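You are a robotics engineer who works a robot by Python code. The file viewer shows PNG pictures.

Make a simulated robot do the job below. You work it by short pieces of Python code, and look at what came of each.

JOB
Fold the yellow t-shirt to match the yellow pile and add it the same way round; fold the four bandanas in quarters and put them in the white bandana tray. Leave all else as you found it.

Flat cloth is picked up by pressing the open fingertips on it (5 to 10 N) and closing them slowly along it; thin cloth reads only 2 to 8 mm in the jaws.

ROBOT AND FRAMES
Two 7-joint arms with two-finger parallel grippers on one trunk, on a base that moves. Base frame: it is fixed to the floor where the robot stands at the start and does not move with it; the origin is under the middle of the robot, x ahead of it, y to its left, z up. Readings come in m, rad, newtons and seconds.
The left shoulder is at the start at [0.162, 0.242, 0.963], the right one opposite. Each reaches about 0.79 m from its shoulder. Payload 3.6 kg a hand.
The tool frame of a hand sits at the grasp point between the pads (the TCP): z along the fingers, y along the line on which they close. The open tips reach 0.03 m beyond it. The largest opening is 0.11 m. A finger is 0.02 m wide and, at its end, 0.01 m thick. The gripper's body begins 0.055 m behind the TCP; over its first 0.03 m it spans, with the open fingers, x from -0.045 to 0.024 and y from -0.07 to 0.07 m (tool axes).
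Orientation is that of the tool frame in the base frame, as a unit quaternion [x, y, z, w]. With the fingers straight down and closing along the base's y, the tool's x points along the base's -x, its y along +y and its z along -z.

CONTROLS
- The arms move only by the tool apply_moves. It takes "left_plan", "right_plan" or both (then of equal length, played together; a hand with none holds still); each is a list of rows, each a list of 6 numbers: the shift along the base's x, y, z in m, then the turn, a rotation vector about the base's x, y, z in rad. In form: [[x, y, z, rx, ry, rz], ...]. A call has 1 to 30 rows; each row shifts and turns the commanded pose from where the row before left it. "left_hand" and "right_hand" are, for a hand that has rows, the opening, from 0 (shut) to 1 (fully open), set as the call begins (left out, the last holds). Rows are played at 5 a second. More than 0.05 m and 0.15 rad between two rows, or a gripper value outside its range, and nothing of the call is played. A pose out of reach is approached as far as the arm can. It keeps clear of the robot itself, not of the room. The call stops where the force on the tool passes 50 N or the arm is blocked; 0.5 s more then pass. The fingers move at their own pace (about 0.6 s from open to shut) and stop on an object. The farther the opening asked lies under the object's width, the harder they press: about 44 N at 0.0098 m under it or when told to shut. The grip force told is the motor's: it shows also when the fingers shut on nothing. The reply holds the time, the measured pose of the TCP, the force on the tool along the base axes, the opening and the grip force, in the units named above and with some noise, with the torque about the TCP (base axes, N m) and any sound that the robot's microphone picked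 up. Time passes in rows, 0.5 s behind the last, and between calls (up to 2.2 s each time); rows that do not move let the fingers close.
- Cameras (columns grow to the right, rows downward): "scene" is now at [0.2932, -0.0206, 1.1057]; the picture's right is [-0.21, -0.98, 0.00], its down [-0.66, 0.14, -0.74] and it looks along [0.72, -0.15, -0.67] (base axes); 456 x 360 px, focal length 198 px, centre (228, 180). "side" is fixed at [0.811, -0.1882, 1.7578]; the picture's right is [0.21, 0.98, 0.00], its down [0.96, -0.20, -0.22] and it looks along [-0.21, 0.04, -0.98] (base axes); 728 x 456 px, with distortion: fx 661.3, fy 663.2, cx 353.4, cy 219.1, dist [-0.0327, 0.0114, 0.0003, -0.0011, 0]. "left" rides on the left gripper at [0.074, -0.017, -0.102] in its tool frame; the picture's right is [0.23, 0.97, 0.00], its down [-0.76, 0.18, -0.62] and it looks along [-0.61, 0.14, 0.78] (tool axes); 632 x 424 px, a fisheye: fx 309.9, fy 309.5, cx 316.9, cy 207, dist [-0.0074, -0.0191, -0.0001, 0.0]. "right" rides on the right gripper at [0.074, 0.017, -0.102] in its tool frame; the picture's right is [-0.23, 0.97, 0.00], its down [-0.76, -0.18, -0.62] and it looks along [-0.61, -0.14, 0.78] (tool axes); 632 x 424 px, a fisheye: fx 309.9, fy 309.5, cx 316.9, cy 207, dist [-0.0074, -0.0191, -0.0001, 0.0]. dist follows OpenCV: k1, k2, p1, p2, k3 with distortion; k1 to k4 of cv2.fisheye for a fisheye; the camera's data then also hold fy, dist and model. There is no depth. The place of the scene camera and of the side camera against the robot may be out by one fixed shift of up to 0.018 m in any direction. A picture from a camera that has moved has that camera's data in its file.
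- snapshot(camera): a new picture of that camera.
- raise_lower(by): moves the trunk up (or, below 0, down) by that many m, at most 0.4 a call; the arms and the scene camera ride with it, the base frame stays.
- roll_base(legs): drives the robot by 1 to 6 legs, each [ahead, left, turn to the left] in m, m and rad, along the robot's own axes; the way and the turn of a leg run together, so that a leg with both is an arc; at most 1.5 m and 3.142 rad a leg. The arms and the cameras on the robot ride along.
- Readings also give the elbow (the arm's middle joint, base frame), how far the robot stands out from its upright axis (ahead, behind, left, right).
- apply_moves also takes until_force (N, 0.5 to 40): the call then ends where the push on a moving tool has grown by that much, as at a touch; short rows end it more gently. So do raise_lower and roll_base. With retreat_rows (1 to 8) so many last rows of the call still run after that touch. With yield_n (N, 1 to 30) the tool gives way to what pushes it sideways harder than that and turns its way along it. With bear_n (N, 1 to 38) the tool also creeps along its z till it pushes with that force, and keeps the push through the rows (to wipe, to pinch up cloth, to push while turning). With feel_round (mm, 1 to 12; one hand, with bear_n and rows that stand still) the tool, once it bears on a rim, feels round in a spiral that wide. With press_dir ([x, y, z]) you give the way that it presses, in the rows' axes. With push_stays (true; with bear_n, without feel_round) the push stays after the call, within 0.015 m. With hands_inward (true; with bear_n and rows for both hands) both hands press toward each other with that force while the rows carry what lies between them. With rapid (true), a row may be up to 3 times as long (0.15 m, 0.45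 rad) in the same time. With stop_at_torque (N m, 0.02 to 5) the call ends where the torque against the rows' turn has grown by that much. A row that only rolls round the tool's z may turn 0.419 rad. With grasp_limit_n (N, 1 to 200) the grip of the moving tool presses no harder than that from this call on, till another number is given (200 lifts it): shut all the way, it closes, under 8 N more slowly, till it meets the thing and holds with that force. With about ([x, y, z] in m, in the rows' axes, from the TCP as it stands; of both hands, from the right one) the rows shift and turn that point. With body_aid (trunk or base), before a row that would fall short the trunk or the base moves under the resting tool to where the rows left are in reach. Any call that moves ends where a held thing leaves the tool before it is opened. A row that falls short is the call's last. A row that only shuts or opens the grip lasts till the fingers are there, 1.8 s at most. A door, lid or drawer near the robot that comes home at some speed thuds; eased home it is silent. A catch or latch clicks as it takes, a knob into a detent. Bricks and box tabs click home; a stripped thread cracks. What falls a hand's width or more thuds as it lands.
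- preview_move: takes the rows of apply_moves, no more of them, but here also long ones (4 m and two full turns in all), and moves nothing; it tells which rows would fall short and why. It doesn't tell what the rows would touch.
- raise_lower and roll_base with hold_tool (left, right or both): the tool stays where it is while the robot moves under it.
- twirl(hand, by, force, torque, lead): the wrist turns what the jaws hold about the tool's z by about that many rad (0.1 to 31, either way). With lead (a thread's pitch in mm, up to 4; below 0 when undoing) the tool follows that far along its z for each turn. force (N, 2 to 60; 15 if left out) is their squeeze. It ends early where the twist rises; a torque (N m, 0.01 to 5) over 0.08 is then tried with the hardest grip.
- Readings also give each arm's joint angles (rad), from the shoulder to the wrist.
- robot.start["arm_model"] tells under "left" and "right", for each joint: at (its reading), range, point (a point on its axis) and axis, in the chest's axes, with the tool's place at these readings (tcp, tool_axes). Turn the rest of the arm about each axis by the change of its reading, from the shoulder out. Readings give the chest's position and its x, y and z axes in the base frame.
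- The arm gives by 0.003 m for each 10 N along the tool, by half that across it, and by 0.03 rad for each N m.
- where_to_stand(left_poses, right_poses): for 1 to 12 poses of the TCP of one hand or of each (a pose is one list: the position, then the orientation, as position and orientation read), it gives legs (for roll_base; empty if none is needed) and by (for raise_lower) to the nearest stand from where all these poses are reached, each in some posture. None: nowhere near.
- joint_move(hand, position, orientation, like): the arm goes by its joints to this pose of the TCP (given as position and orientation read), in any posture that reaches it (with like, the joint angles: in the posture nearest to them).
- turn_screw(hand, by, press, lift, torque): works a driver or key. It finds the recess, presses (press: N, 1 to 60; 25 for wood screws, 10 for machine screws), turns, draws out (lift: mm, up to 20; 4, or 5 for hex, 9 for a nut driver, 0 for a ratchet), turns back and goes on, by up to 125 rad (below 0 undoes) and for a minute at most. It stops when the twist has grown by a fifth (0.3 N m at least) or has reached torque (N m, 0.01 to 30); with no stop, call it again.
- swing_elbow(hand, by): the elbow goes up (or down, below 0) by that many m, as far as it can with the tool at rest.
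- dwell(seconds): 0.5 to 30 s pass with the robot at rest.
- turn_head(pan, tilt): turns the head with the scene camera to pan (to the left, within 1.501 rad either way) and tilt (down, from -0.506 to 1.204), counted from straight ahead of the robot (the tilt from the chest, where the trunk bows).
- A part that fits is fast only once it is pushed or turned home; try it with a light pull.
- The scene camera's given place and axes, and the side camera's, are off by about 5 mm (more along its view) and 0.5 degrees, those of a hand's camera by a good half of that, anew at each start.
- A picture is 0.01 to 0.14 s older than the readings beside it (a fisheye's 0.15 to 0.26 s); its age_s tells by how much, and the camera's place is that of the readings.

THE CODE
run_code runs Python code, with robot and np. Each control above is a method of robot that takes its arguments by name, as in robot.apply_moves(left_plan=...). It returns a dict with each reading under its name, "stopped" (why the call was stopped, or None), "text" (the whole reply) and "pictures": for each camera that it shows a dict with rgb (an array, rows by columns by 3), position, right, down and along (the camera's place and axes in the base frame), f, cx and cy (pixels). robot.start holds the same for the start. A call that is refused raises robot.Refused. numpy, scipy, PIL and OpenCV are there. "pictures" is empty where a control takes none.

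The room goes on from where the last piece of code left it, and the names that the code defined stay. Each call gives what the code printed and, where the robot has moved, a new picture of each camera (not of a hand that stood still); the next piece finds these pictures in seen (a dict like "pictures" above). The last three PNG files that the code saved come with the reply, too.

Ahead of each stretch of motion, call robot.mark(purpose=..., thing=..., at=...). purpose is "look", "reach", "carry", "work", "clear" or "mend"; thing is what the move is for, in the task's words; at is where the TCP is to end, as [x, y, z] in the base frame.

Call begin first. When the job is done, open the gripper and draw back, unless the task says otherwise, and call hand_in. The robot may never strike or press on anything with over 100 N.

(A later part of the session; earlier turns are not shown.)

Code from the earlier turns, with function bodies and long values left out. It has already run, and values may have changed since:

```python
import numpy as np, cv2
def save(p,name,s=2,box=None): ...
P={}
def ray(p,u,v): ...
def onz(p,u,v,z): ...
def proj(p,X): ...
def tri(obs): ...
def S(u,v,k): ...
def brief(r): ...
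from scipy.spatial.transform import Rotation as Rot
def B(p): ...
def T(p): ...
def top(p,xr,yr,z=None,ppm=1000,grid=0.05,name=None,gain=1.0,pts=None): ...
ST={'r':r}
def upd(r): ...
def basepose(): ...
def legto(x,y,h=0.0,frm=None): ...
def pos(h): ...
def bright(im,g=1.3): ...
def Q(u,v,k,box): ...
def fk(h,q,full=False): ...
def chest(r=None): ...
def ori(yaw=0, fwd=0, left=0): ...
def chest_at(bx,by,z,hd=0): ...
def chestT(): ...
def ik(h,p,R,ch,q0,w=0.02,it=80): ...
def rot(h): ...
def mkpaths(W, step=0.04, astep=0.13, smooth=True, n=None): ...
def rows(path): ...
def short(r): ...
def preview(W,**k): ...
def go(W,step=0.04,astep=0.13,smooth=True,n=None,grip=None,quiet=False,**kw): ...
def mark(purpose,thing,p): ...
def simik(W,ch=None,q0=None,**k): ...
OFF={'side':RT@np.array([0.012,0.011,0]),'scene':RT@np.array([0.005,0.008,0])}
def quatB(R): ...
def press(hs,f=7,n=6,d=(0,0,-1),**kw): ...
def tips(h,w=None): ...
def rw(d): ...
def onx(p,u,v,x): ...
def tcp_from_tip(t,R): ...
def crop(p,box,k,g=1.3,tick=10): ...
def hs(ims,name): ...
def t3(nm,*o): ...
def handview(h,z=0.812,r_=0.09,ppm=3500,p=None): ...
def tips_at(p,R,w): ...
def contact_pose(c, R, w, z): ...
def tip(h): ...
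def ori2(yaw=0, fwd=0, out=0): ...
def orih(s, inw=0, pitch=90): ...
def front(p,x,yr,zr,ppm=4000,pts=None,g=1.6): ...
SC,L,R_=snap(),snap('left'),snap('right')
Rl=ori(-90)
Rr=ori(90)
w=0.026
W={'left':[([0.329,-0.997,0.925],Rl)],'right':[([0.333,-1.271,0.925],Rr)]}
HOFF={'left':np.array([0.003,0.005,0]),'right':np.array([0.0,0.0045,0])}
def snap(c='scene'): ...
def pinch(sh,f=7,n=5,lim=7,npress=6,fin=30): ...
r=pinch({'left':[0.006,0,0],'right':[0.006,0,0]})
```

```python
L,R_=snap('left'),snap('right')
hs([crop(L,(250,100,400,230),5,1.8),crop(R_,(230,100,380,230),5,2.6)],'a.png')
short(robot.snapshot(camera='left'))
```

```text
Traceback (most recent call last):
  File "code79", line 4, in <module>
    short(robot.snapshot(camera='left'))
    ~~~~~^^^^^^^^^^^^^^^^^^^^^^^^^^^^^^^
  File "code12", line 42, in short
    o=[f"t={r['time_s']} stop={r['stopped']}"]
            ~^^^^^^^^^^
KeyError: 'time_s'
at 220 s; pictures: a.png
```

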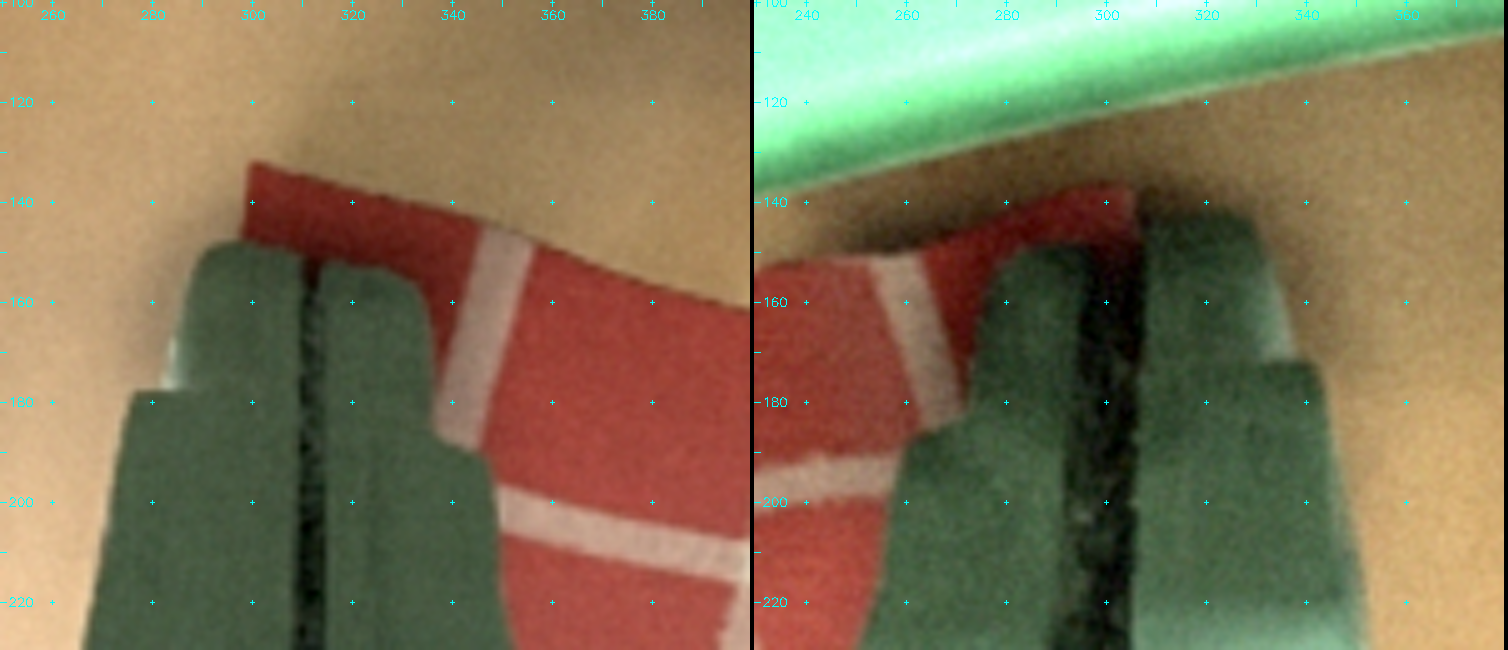

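```python
mark('mend','red bandana',[0.358,-0.998,0.835])
go({'left':[(pos('left')+[0.004,0,0.012],Rl)],'right':[(pos('right')+[0,0,0.012],Rr)]},n=2,quiet=True)
r=go({'left':[([0.357,-0.998,0.843],Rl)],'right':[(pos('right')+[0.0,0,0.008],Rr)]},n=3,grip={'left':0.04})
L,R_=snap('left'),snap('right')
hs([handview('left',0.805,0.06,4500,p=L),crop(R_,(230,100,380,230),4,2.4)],'a.png')
```

```text
t=220.6 stop=stopped in row 2 (left hand): the held thing left the tool; the commanded pose is now the measured one
  L p=[ 0.3437 -0.9962  0.8437] z=[-0.    0.01 -1.  ] y=[ 1. -0. -0.] F=[ 0.  -0.2 -0.2] w=0.0006 g=0.1
  R p=[ 0.3356 -1.2669  0.8453] z=[-0.  0. -1.] y=[-1.  0.  0.] F=[-0.5  0.   1.3] w=0.0017 g=26.0
left joints allow a turn about the tool's z of: [2.793, -3.142]
right joints allow a turn about the tool's z of: [3.316, -2.793]
stopped in row 2 (left hand): the held thing left the tool; the commanded pose is now the measured one
t=221.6 stop=None
  L p=[ 0.3572 -0.9985  0.8432] z=[-0.  0. -1.] y=[ 1. -0. -0.] F=[-0.1 -0.1  0. ] w=0.0406 g=0.1
  R p=[ 0.3354 -1.2676  0.8532] z=[ 0.    0.01 -1.  ] y=[-1.  0. -0.] F=[-0.1  0.1 -0.4] w=0.0017 g=26.2
left joints allow a turn about the tool's z of: [2.793, -3.316]
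right joints allow a turn about the tool's z of: [3.316, -2.793]
at 222 s; pictures: scene, right, left, side, a.png
```

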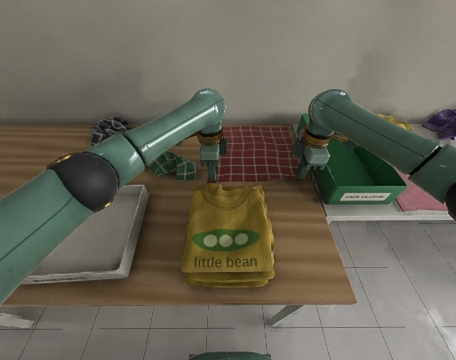

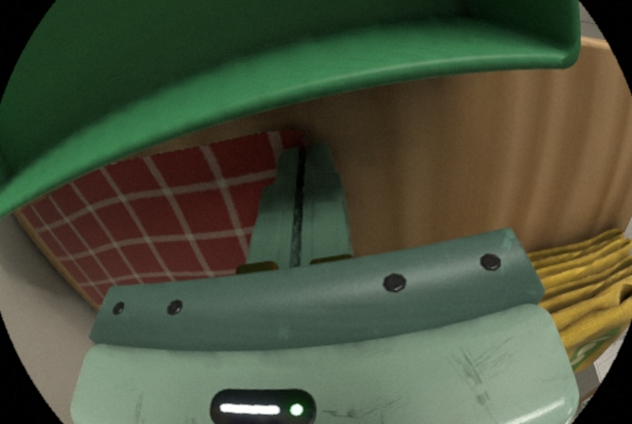

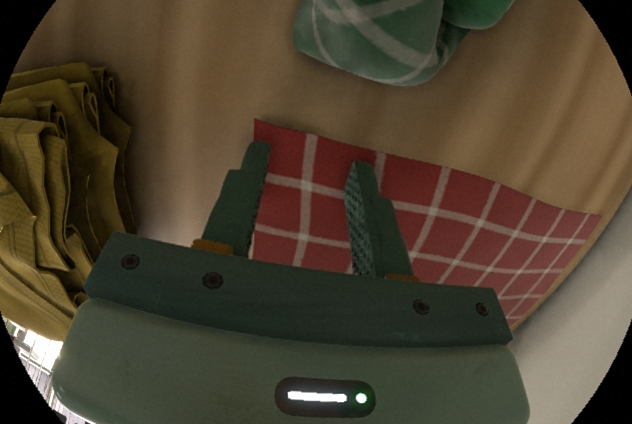

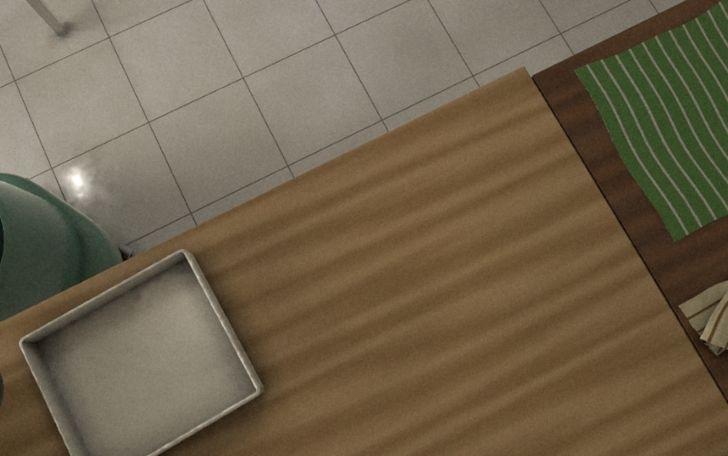

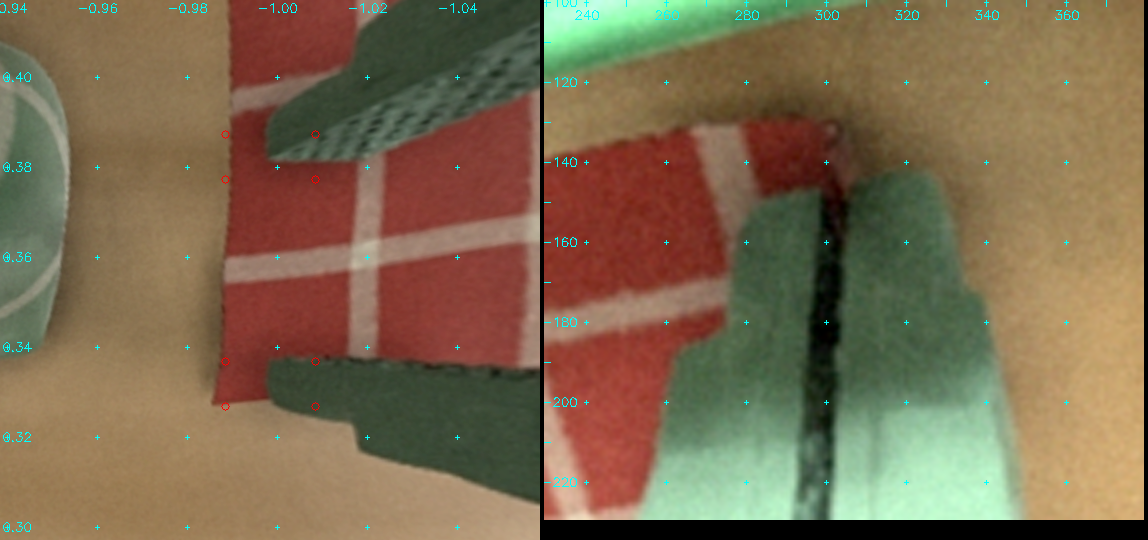

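```python
r=pinch({'left':[0.012,0,0]},n=8,npress=6)
L=snap('left'); hs([crop(L,(230,80,400,230),5,1.8)],'a.png')
```

```text
press [('left', 0.8049, 8.6)] None
t=226.2 stop=None
  L p=[ 0.3683 -0.9984  0.835 ] z=[ 0.  0. -1.] y=[1. 0. 0.] F=[ 0.5 -0.8  5.6] w=0.002 g=26.5
  R p=[ 0.3351 -1.2677  0.8533] z=[ 0.    0.01 -1.  ] y=[-1.  0. -0.] F=[-0.2  0.1  0. ] w=0.0017 g=26.6
left joints allow a turn about the tool's z of: [2.618, -3.316]
at 226 s; pictures: scene, left, side, a.png
```

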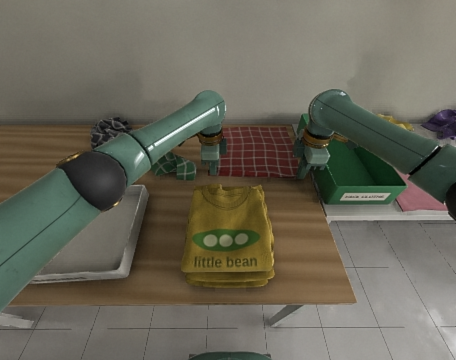

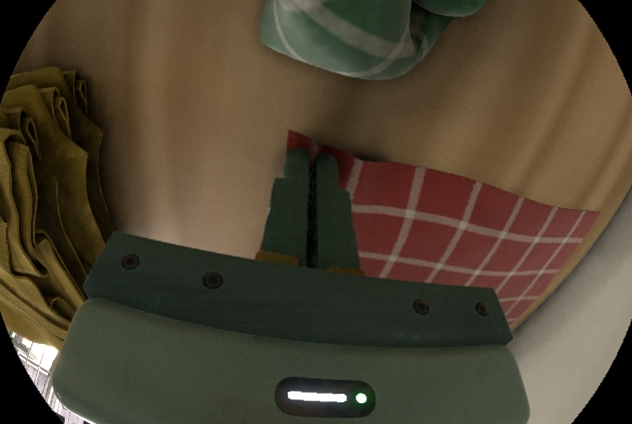

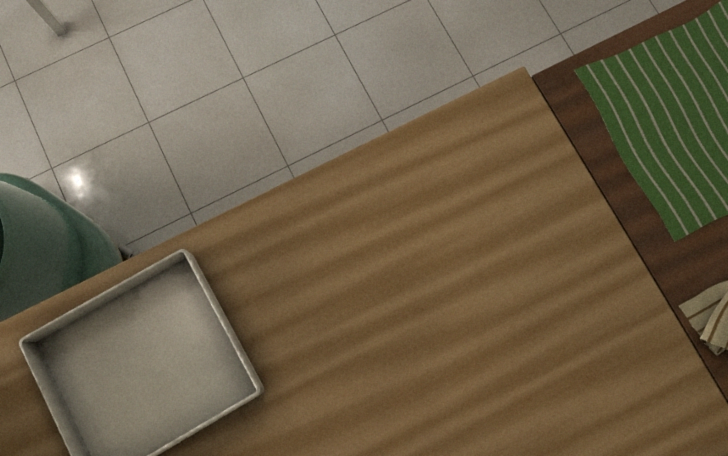

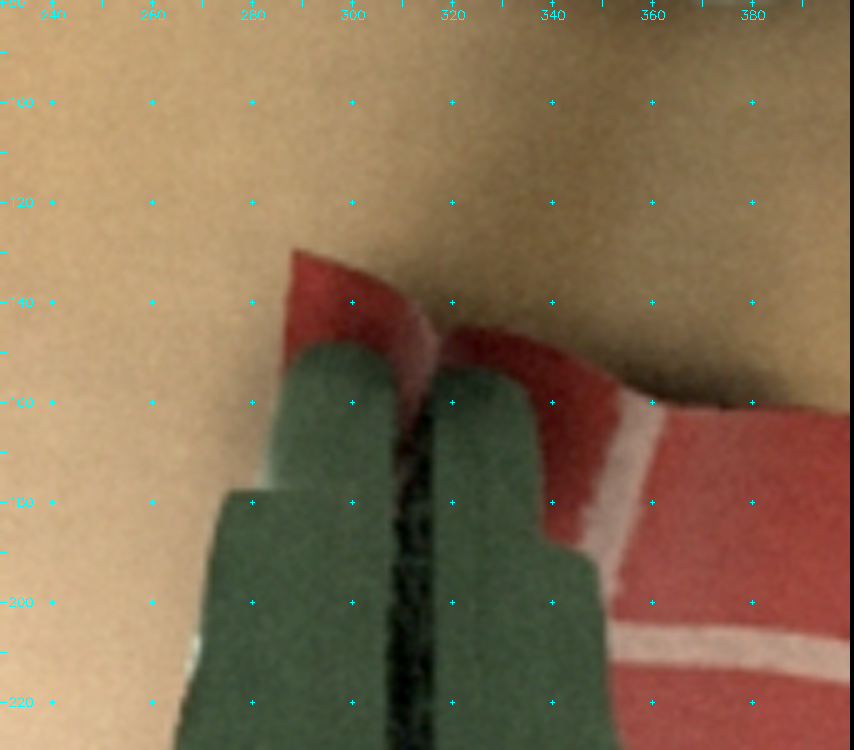

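```python
def tw(t,R): return (tcp_from_tip(t,R),R)
W={'left':[tw([0.37,-0.999,0.86],ori(-90,5)),tw([0.37,-0.999,1.0],ori(-90,18)),tw([0.33,-0.999,1.16],ori(-90,25))],
   'right':[tw([0.345,-1.266,0.885],ori(90,5)),tw([0.36,-1.266,1.03],ori(90,18)),tw([0.33,-1.266,1.19],ori(90,25))]}
preview(W)
mark('carry','red bandana',[0.12,-0.22,1.1])
r=go(W,step=0.03)
save(bright(snap()['rgb']),'a.png',3,(130,0,400,220))
```

```text
rows 10 every row is in reach
t=229.3 stop=None
  L p=[ 0.3172 -0.9985  1.1848] z=[ 0.42 -0.   -0.91] y=[ 0.91 -0.    0.42] F=[-0.1  0.1 -0.6] w=0.002 g=26.3
  R p=[ 0.3175 -1.2654  1.2171] z=[ 0.42 -0.   -0.91] y=[-0.91  0.   -0.42] F=[-0.2 -0.3 -0.4] w=0.0017 g=26.1
left joints allow a turn about the tool's z of: [3.665, -3.491]
right joints allow a turn about the tool's z of: [3.665, -3.491]
at 230 s; pictures: scene, right, left, side, a.png
```

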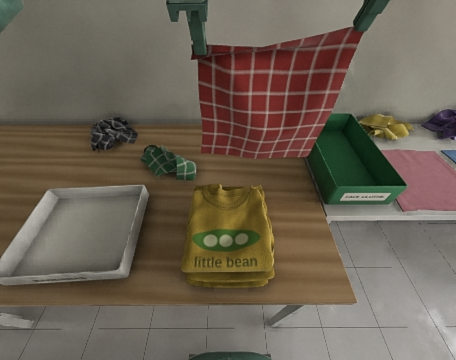

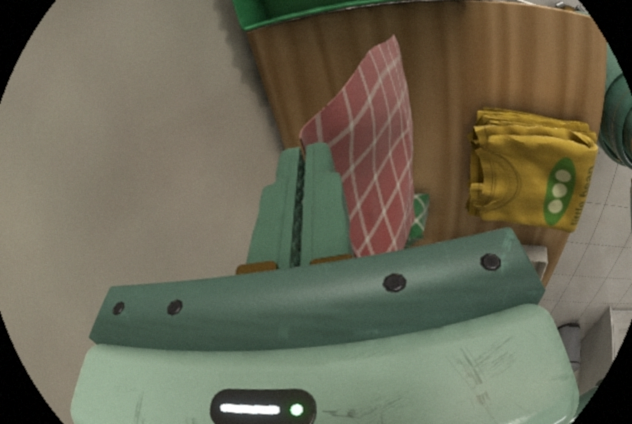

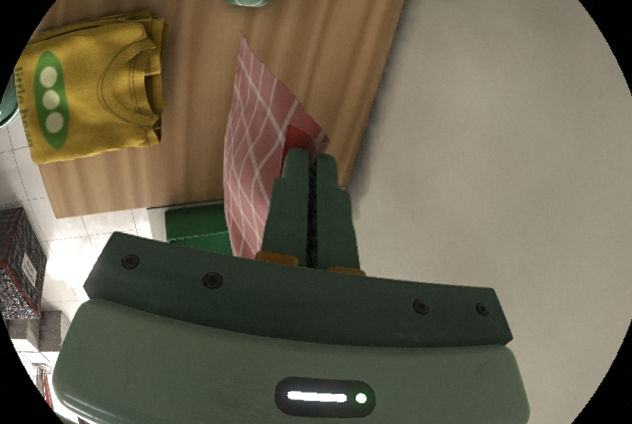

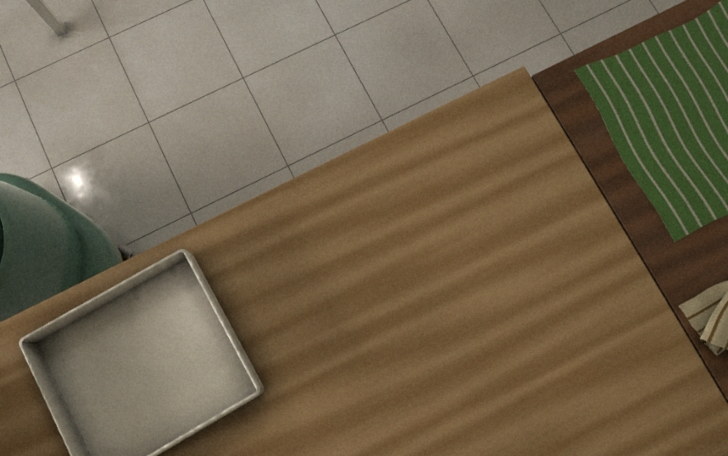

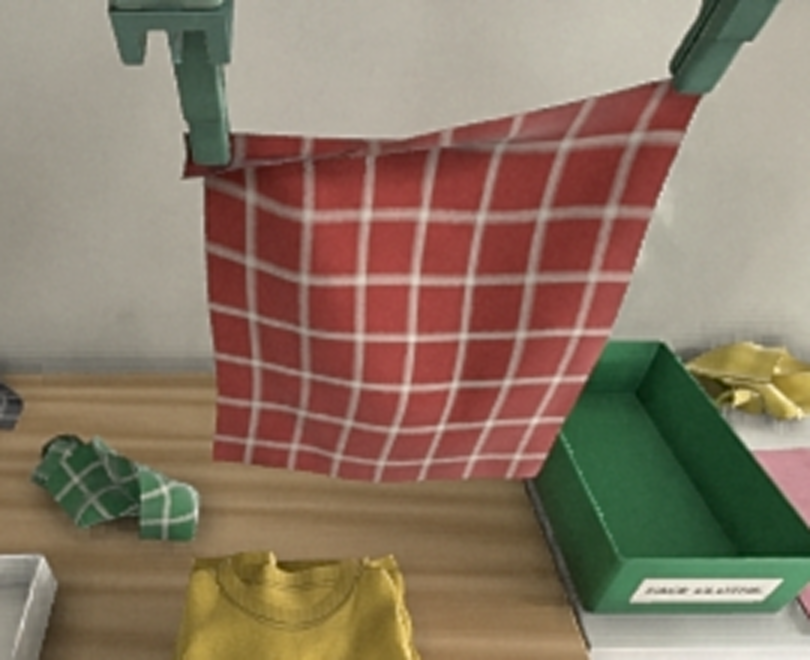

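```python
r=upd(robot.roll_base(legs=[legto(-0.26,-0.36)])); print(r['stopped'],basepose(),tip('left'),tip('right'))
ym=-0.36; hw=0.134
W={'left':[tw([0.105,ym+hw,1.095],ori(-90,5))],'right':[tw([0.105,ym-hw,1.125],ori(90,5))]}
preview(W)
r=go(W,step=0.022)
SC=snap(); save(bright(SC['rgb']),'a.png',3,(100,20,360,330))
```

```text
None [-0.2667 -0.3895  0.0133] [ 0.3314 -0.3163  1.157 ] [ 0.3354 -0.5833  1.1898]
rows 7 every row is in reach
t=238.4 stop=None
  L p=[ 0.1015 -0.2254  1.1256] z=[ 0.08  0.   -1.  ] y=[ 1.   -0.    0.08] F=[ 0.1 -0.1 -0.1] w=0.002 g=26.7
  R p=[ 0.101  -0.4934  1.1554] z=[ 0.09 -0.01 -1.  ] y=[-1.    0.   -0.09] F=[0.1 0.6 0. ] w=0.0017 g=26.0
left joints allow a turn about the tool's z of: [3.665, -2.967]
right joints allow a turn about the tool's z of: [2.793, -3.665]
at 239 s; pictures: scene, right, left, side, a.png
```

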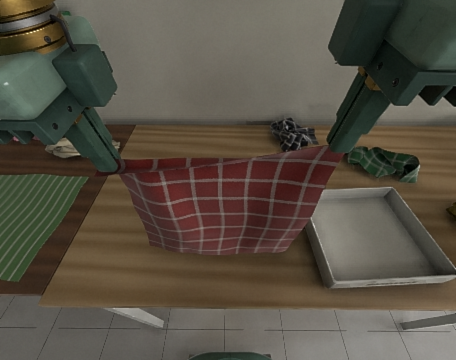

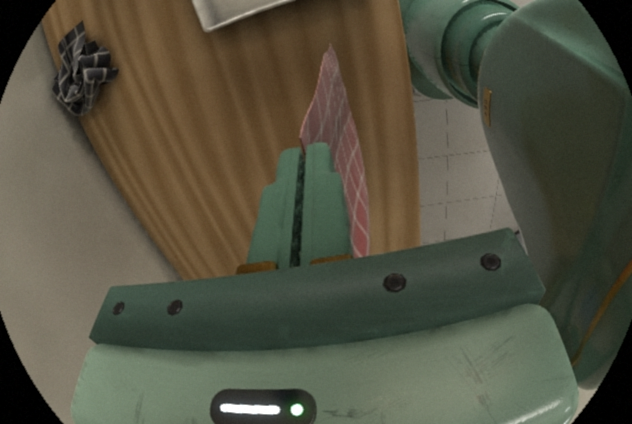

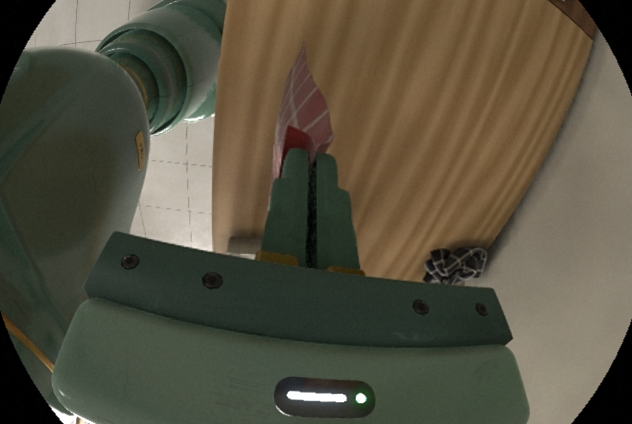

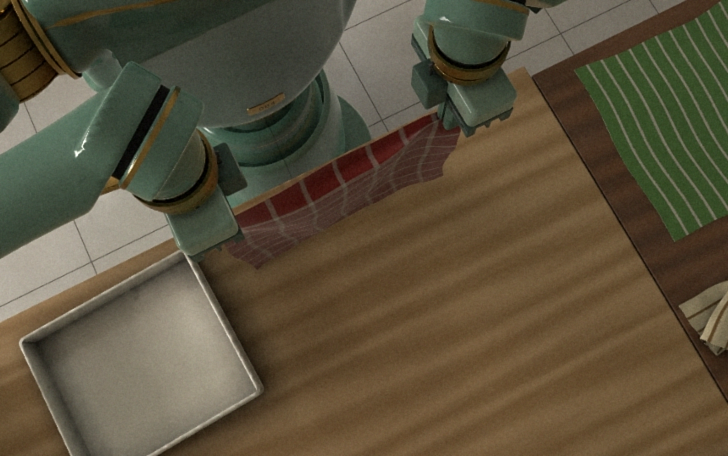

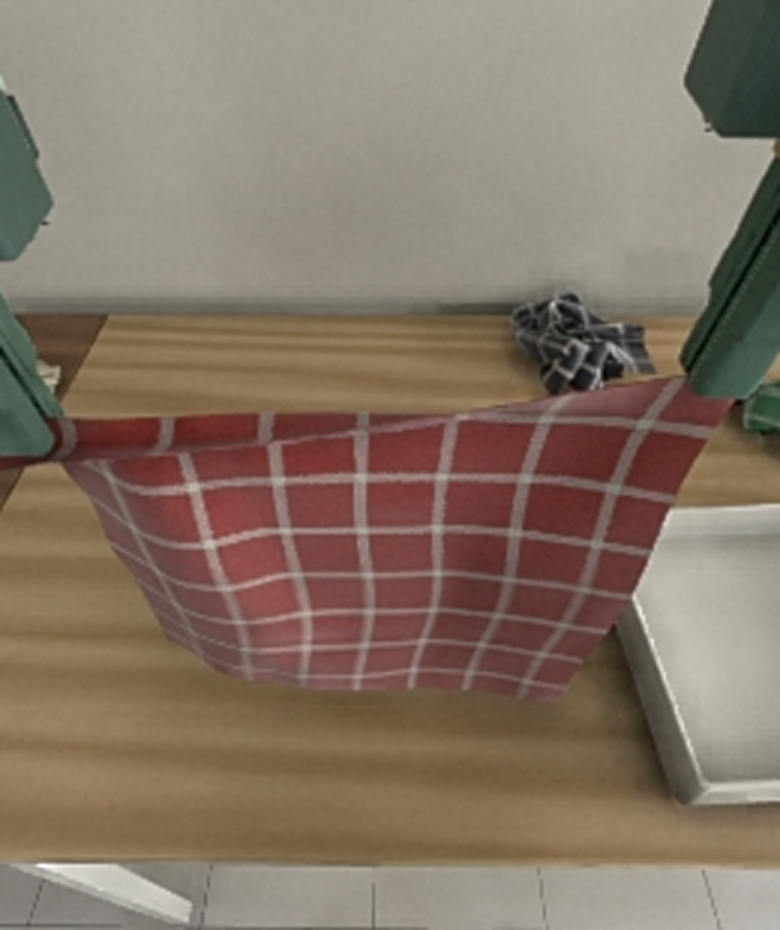

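```python
path=[(0.145,1.09,8),(0.225,1.015,15),(0.305,0.945,22)]
W={'left':[tw([x,ym+hw,z-0.03],ori(-90,a)) for x,z,a in path],'right':[tw([x,ym-hw,z],ori(90,a)) for x,z,a in path]}
mark('work','red bandana',[0.15,ym+hw,0.845])
r=go(W,step=0.02)
SC,SD=snap(),snap('side')
hs([top(p,(0.05,0.4),(-0.56,-0.16),ppm=1800,gain=1.3,z=0.806) for p in (SC,SD)],'a.png')
```

```text
t=243.6 stop=None
  L p=[ 0.2938 -0.2252  0.9429] z=[ 0.37  0.   -0.93] y=[ 0.93 -0.    0.37] F=[ 0.2 -0.1 -0.3] w=0.002 g=26.5
  R p=[ 0.2943 -0.494   0.9726] z=[ 0.37  0.01 -0.93] y=[-0.93 -0.01 -0.37] F=[-0.   0.2  0.2] w=0.0017 g=26.5
left joints allow a turn about the tool's z of: [3.142, -2.793]
right joints allow a turn about the tool's z of: [2.793, -3.316]
at 244 s; pictures: scene, right, left, side, a.png
```

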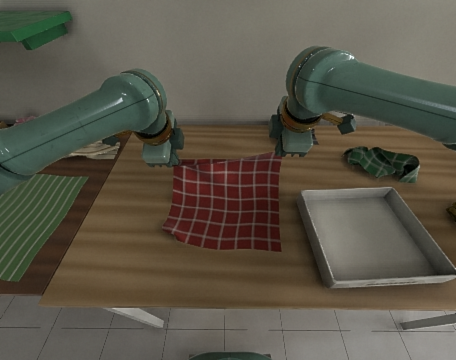

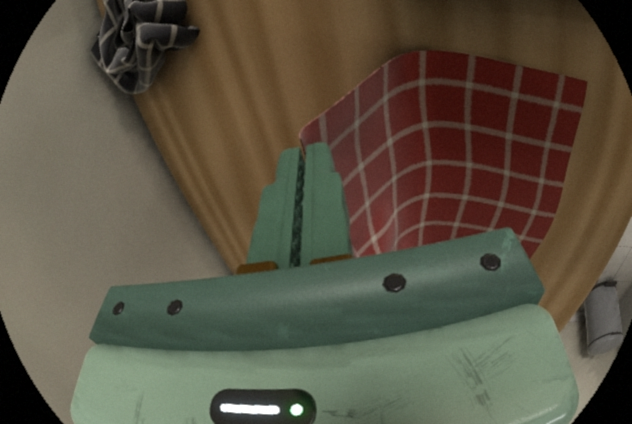

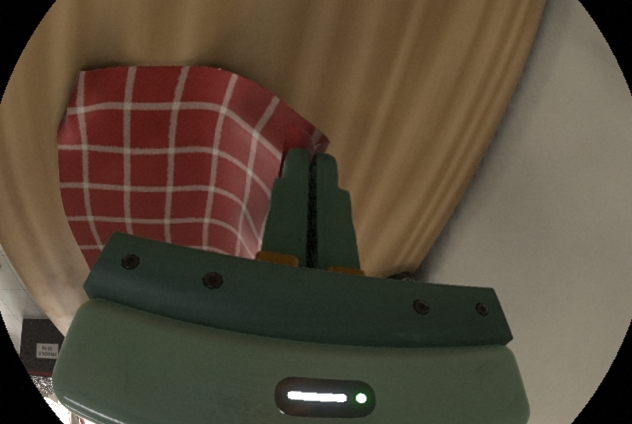

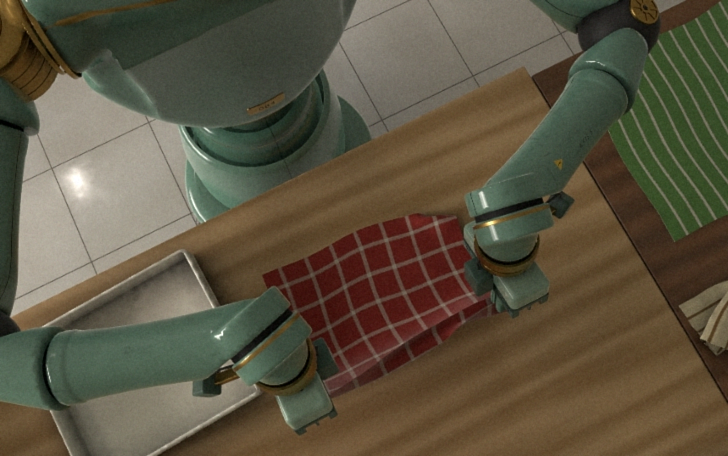

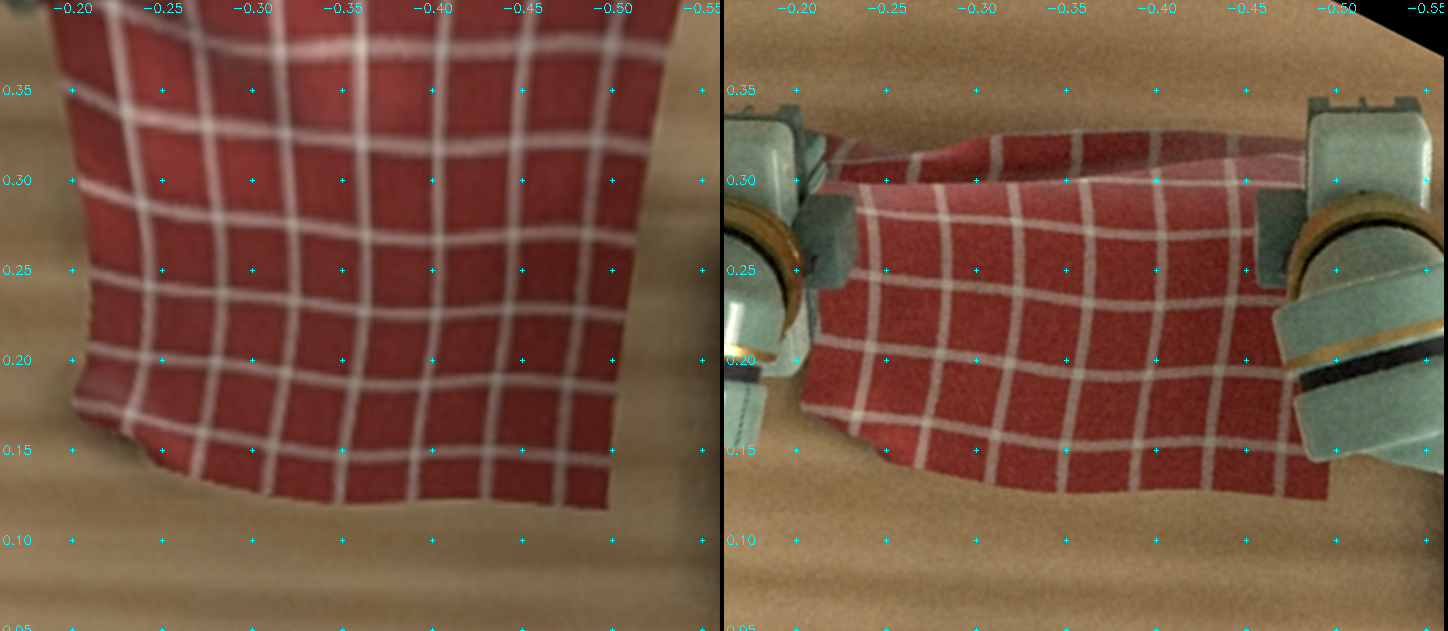

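```python
W={'left':[tw([0.37,ym+hw,0.915],ori(-90,28))],'right':[tw([0.355,ym-hw,0.945],ori(90,28))]}
r=go(W,step=0.015)
SC,SD=snap(),snap('side')
hs([top(p,(0.05,0.4),(-0.56,-0.16),ppm=1800,gain=1.3,z=0.806) for p in (SC,SD)],'a.png')
```

```text
t=245.6 stop=None
  L p=[ 0.3552 -0.2262  0.9413] z=[ 0.48 -0.   -0.88] y=[0.88 0.   0.48] F=[-0.   0.2 -0.7] w=0.002 g=27.0
  R p=[ 0.3412 -0.4942  0.9717] z=[ 0.47 -0.01 -0.88] y=[-0.88  0.   -0.47] F=[-0.2 -0.   0. ] w=0.0017 g=26.2
left joints allow a turn about the tool's z of: [2.967, -2.967]
right joints allow a turn about the tool's z of: [2.793, -3.142]
at 246 s; pictures: scene, right, left, side, a.png
```

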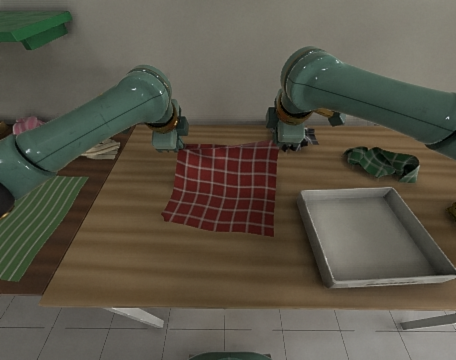

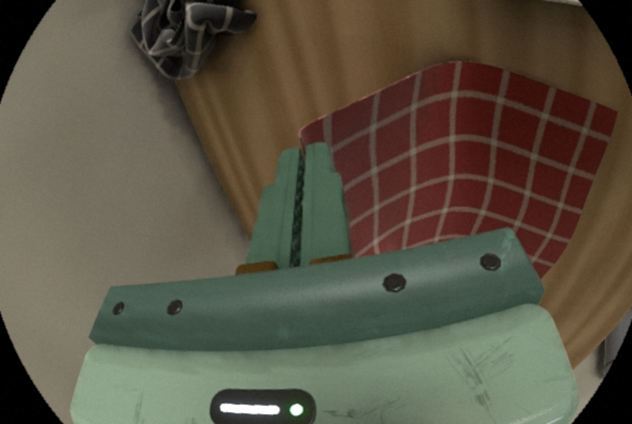

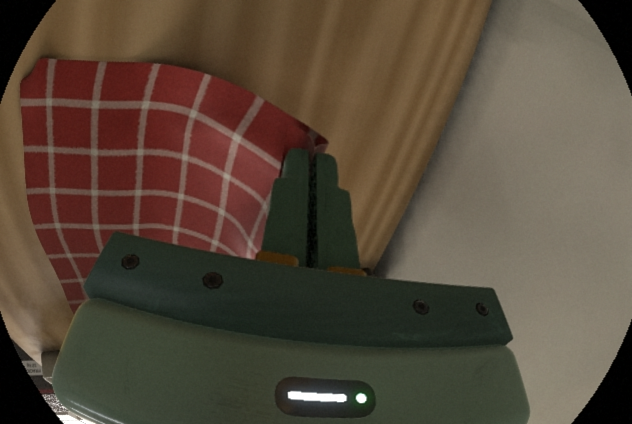

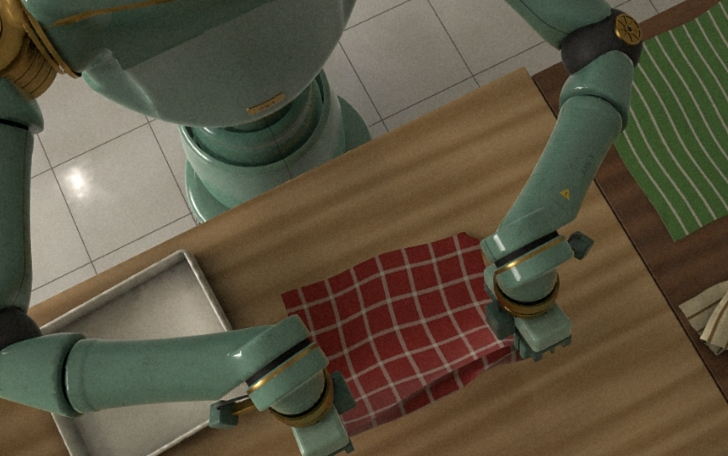

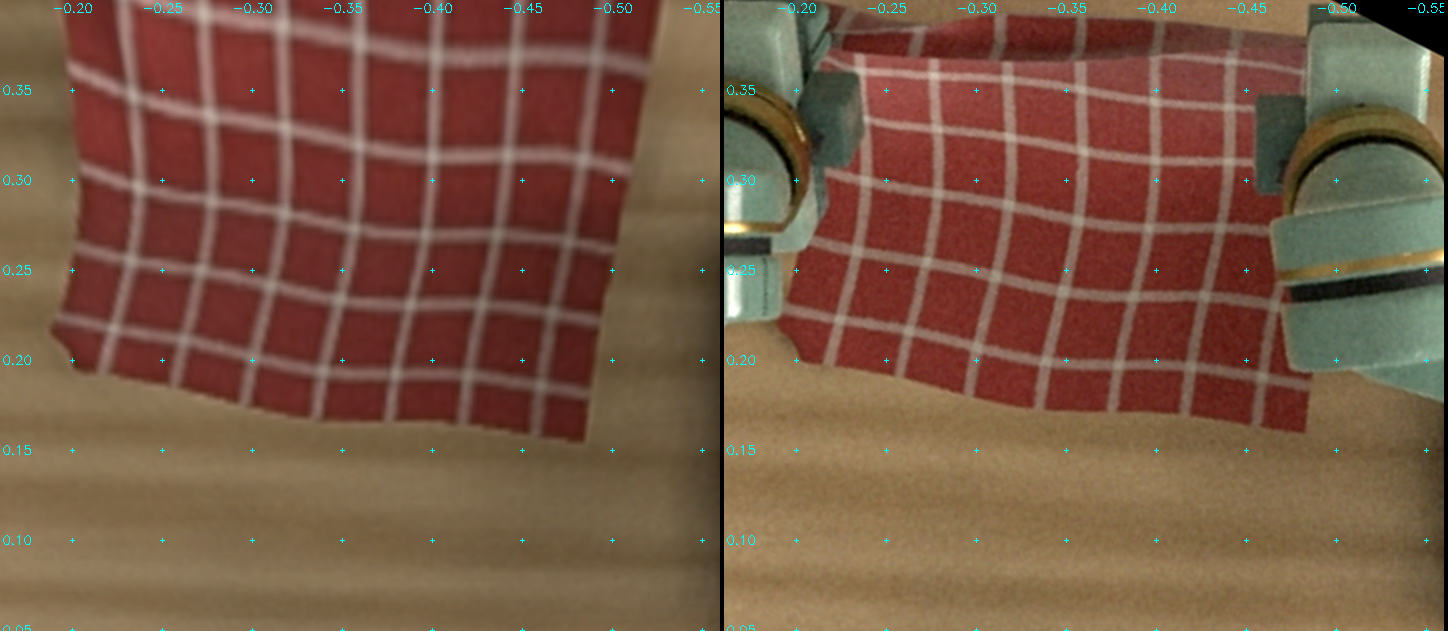

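```python
W={'left':[tw([0.315,-0.217,0.895],ori(-94,25)),tw([0.265,-0.209,0.852],ori(-98,22)),tw([0.243,-0.206,0.817],ori(-98,20))],
   'right':[tw([0.285,-0.485,0.92],ori(86,25)),tw([0.205,-0.474,0.865],ori(82,22)),tw([0.173,-0.470,0.819],ori(82,20))]}
r=go(W,step=0.015)
SC,SD=snap(),snap('side')
hs([top(p,(0.1,0.42),(-0.56,-0.16),ppm=1800,gain=1.3,z=0.809) for p in (SC,SD)],'a.png')
hs([handview('left',0.808,0.08,3500),handview('right',0.808,0.08,3500)],'b.png')
```

```text
t=249.2 stop=None
  L p=[ 0.2329 -0.2059  0.8447] z=[ 0.34 -0.   -0.94] y=[ 0.93 -0.14  0.34] F=[ 0.2  0.1 -0.3] w=0.002 g=26.4
  R p=[ 0.1623 -0.469   0.8474] z=[ 0.35  0.   -0.94] y=[-0.93  0.14 -0.34] F=[ 0.2  0.3 -0.2] w=0.0017 g=26.1
left joints allow a turn about the tool's z of: [2.967, -2.967]
right joints allow a turn about the tool's z of: [2.094, -3.84]
at 249 s; pictures: scene, right, left, side, a.png, b.png
```

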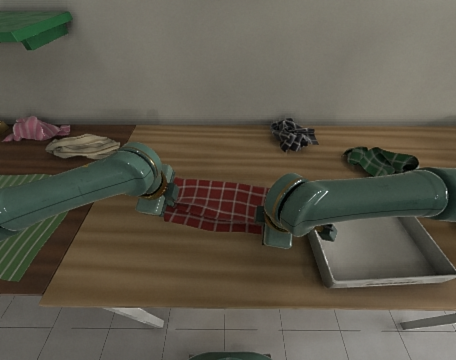

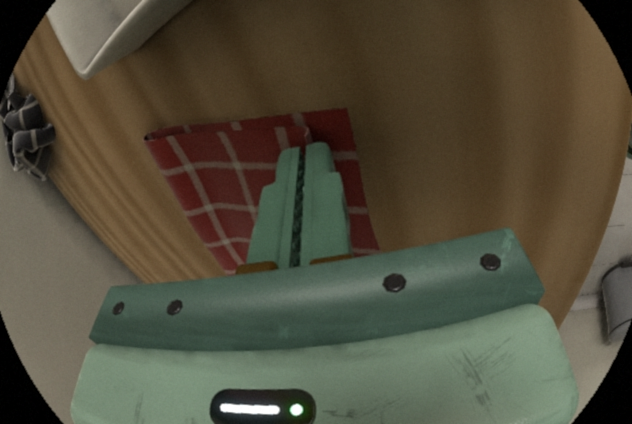

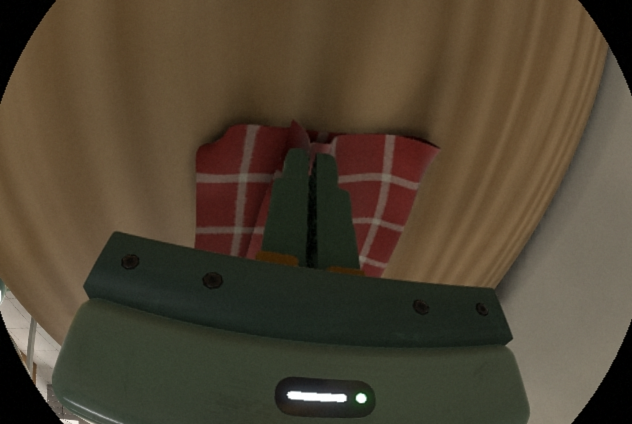

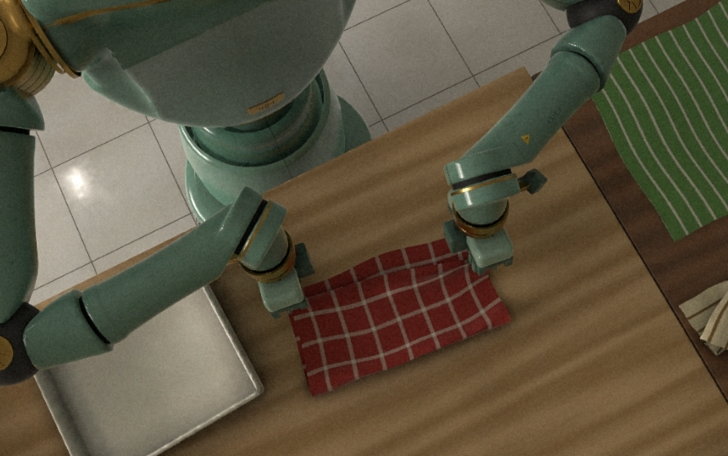

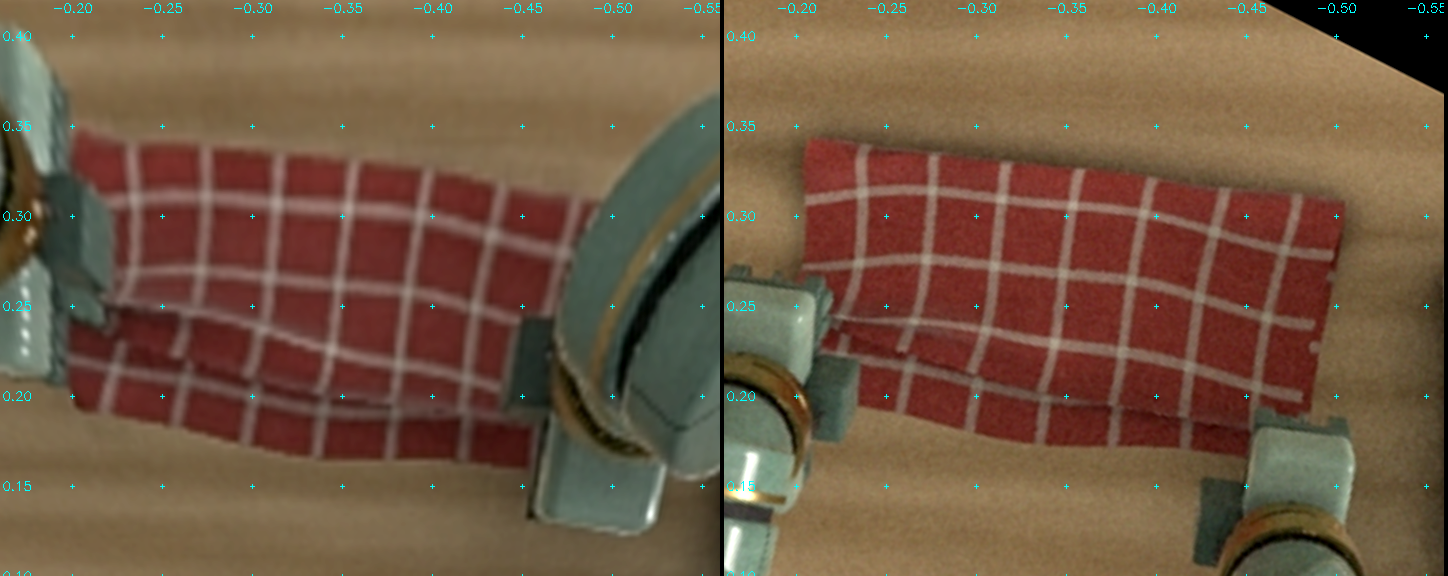

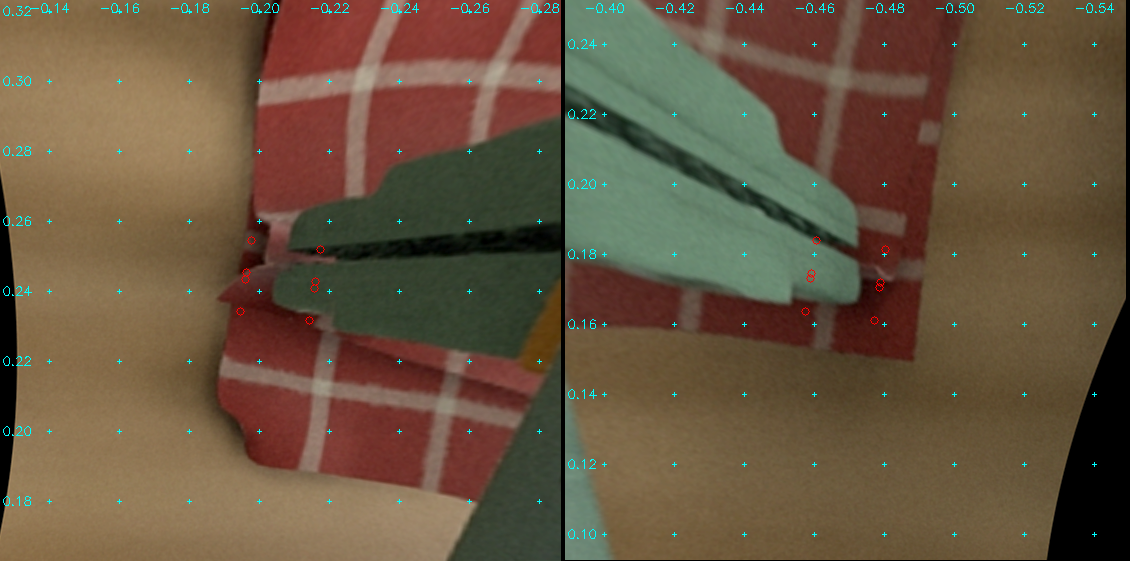

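```python
Rl=ori(-98,20); Rr=ori(82,20)
go({'left':[tw([0.226,-0.202,0.815],Rl)],'right':[tw([0.154,-0.472,0.816],Rr)]},n=3,quiet=True)
mark('clear','red bandana',[0.12,-0.2,0.92])
upd(robot.apply_moves(left_plan=[[0]*6]*2,right_plan=[[0]*6]*2,left_hand=0.13,right_hand=0.13))
W={'left':[tw([0.19,-0.198,0.8145],Rl),tw([0.165,-0.19,0.83],Rl),tw([0.16,-0.16,0.90],ori(-100,12))],
   'right':[tw([0.135,-0.47,0.819],Rr),tw([0.12,-0.47,0.835],Rr),tw([0.11,-0.45,0.90],ori(70,12))]}
r=go(W,step=0.015)
SC,SD=snap(),snap('side')
hs([top(p,(0.1,0.42),(-0.56,-0.16),ppm=1800,gain=1.3,z=0.808) for p in (SC,SD)],'a.png')
```

```text
t=253.5 stop=None
  L p=[ 0.1531 -0.1595  0.9289] z=[ 0.21 -0.   -0.98] y=[ 0.96 -0.17  0.21] F=[ 0.3 -0.1 -0.4] w=0.0139 g=0.2
  R p=[ 0.1034 -0.4503  0.93  ] z=[ 0.21 -0.   -0.98] y=[-0.92  0.34 -0.2 ] F=[-0.  -0.1 -0.2] w=0.0145 g=0.1
left joints allow a turn about the tool's z of: [3.491, -2.793]
right joints allow a turn about the tool's z of: [1.745, -4.712]
at 253 s; pictures: scene, right, left, side, a.png
```

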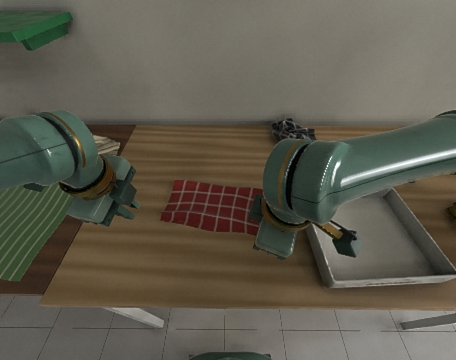

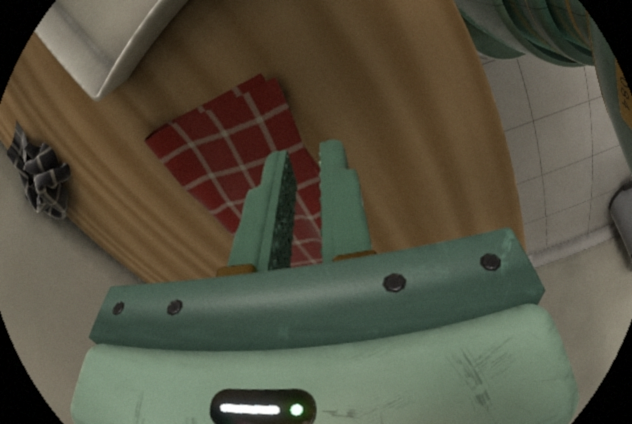

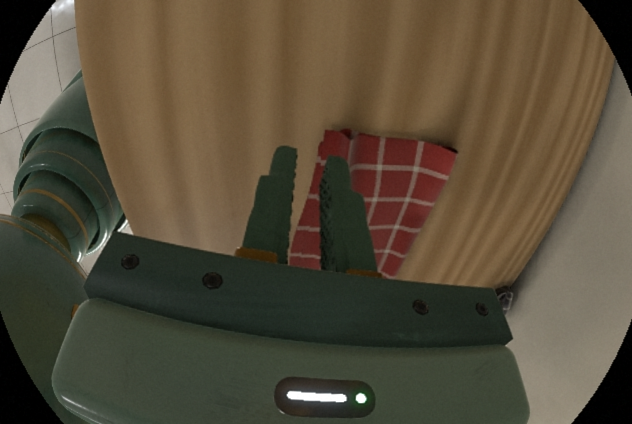

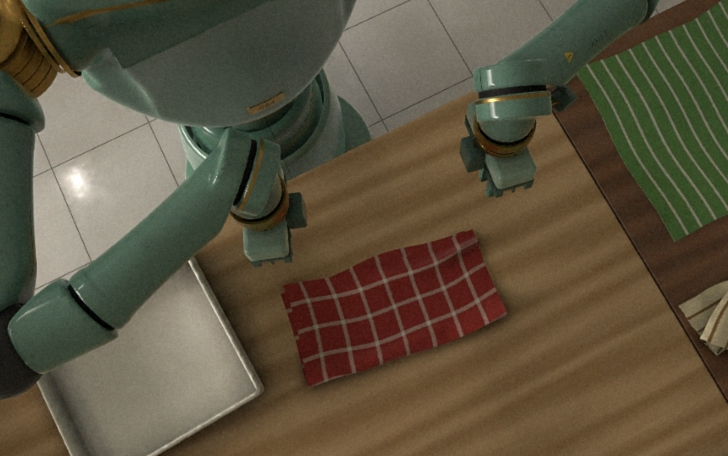

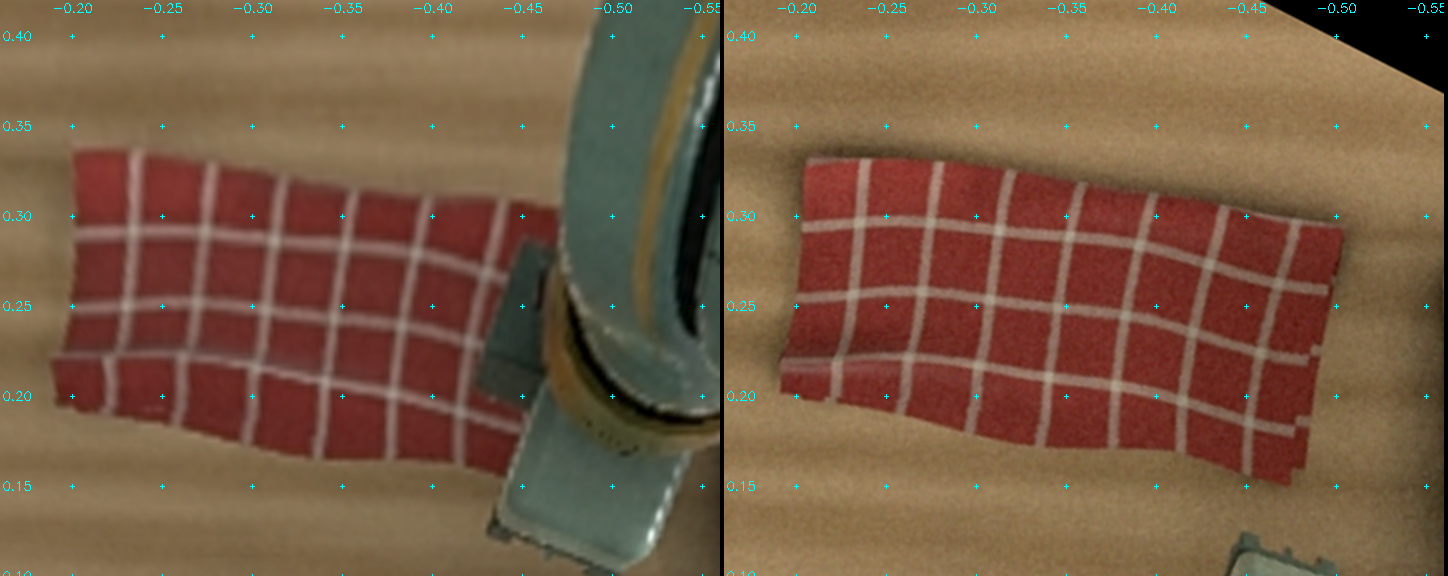

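```python
def oriy(yaw,inw=0,fwd=0,left=0):
    # yaw, then fingers swung away from the camera side by inw, then leaned in table axes
    return Rot.from_rotvec(np.radians([left,-fwd,0])).as_matrix()@ori(yaw)@Rot.from_rotvec([0,np.radians(-inw),0]).as_matrix()
Rl=oriy(-9,18); Rr=oriy(171,18); w=0.036
pl=contact_pose([0.168,-0.4535],Rl,w,0.822); pr=contact_pose([0.286,-0.4745],Rr,w,0.822)
W={'left':[([0.13,-0.27,0.925],oriy(-55,12)),(pl+[-0.01,0.02,0.04],oriy(-15,18)),(pl,Rl)],
   'right':[([0.24,-0.50,0.93],oriy(120,8)),(pr+[0.008,-0.005,0.04],oriy(165,18)),(pr,Rr)]}
preview(W)
mark('reach','red bandana',pl)
r=go(W,step=0.03,astep=0.14,grip={'left':w,'right':w})
hs([handview('left',0.808,0.07,4000),handview('right',0.808,0.07,4000)],'a.png')
```

```text
rows 15 every row is in reach
t=256.8 stop=None
  L p=[ 0.1689 -0.4551  0.8538] z=[ 0.3  -0.04 -0.95] y=[0.16 0.99 0.01] F=[-0.   0.2 -0.4] w=0.036 g=0.0
  R p=[ 0.2857 -0.4744  0.8529] z=[-0.31  0.05 -0.95] y=[-0.15 -0.99 -0.  ] F=[-0.3  0.2  0.1] w=0.0357 g=0.1
left joints allow a turn about the tool's z of: [5.061, -0.698]
right joints allow a turn about the tool's z of: [4.887, -1.92]
at 257 s; pictures: scene, right, left, side, a.png
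```

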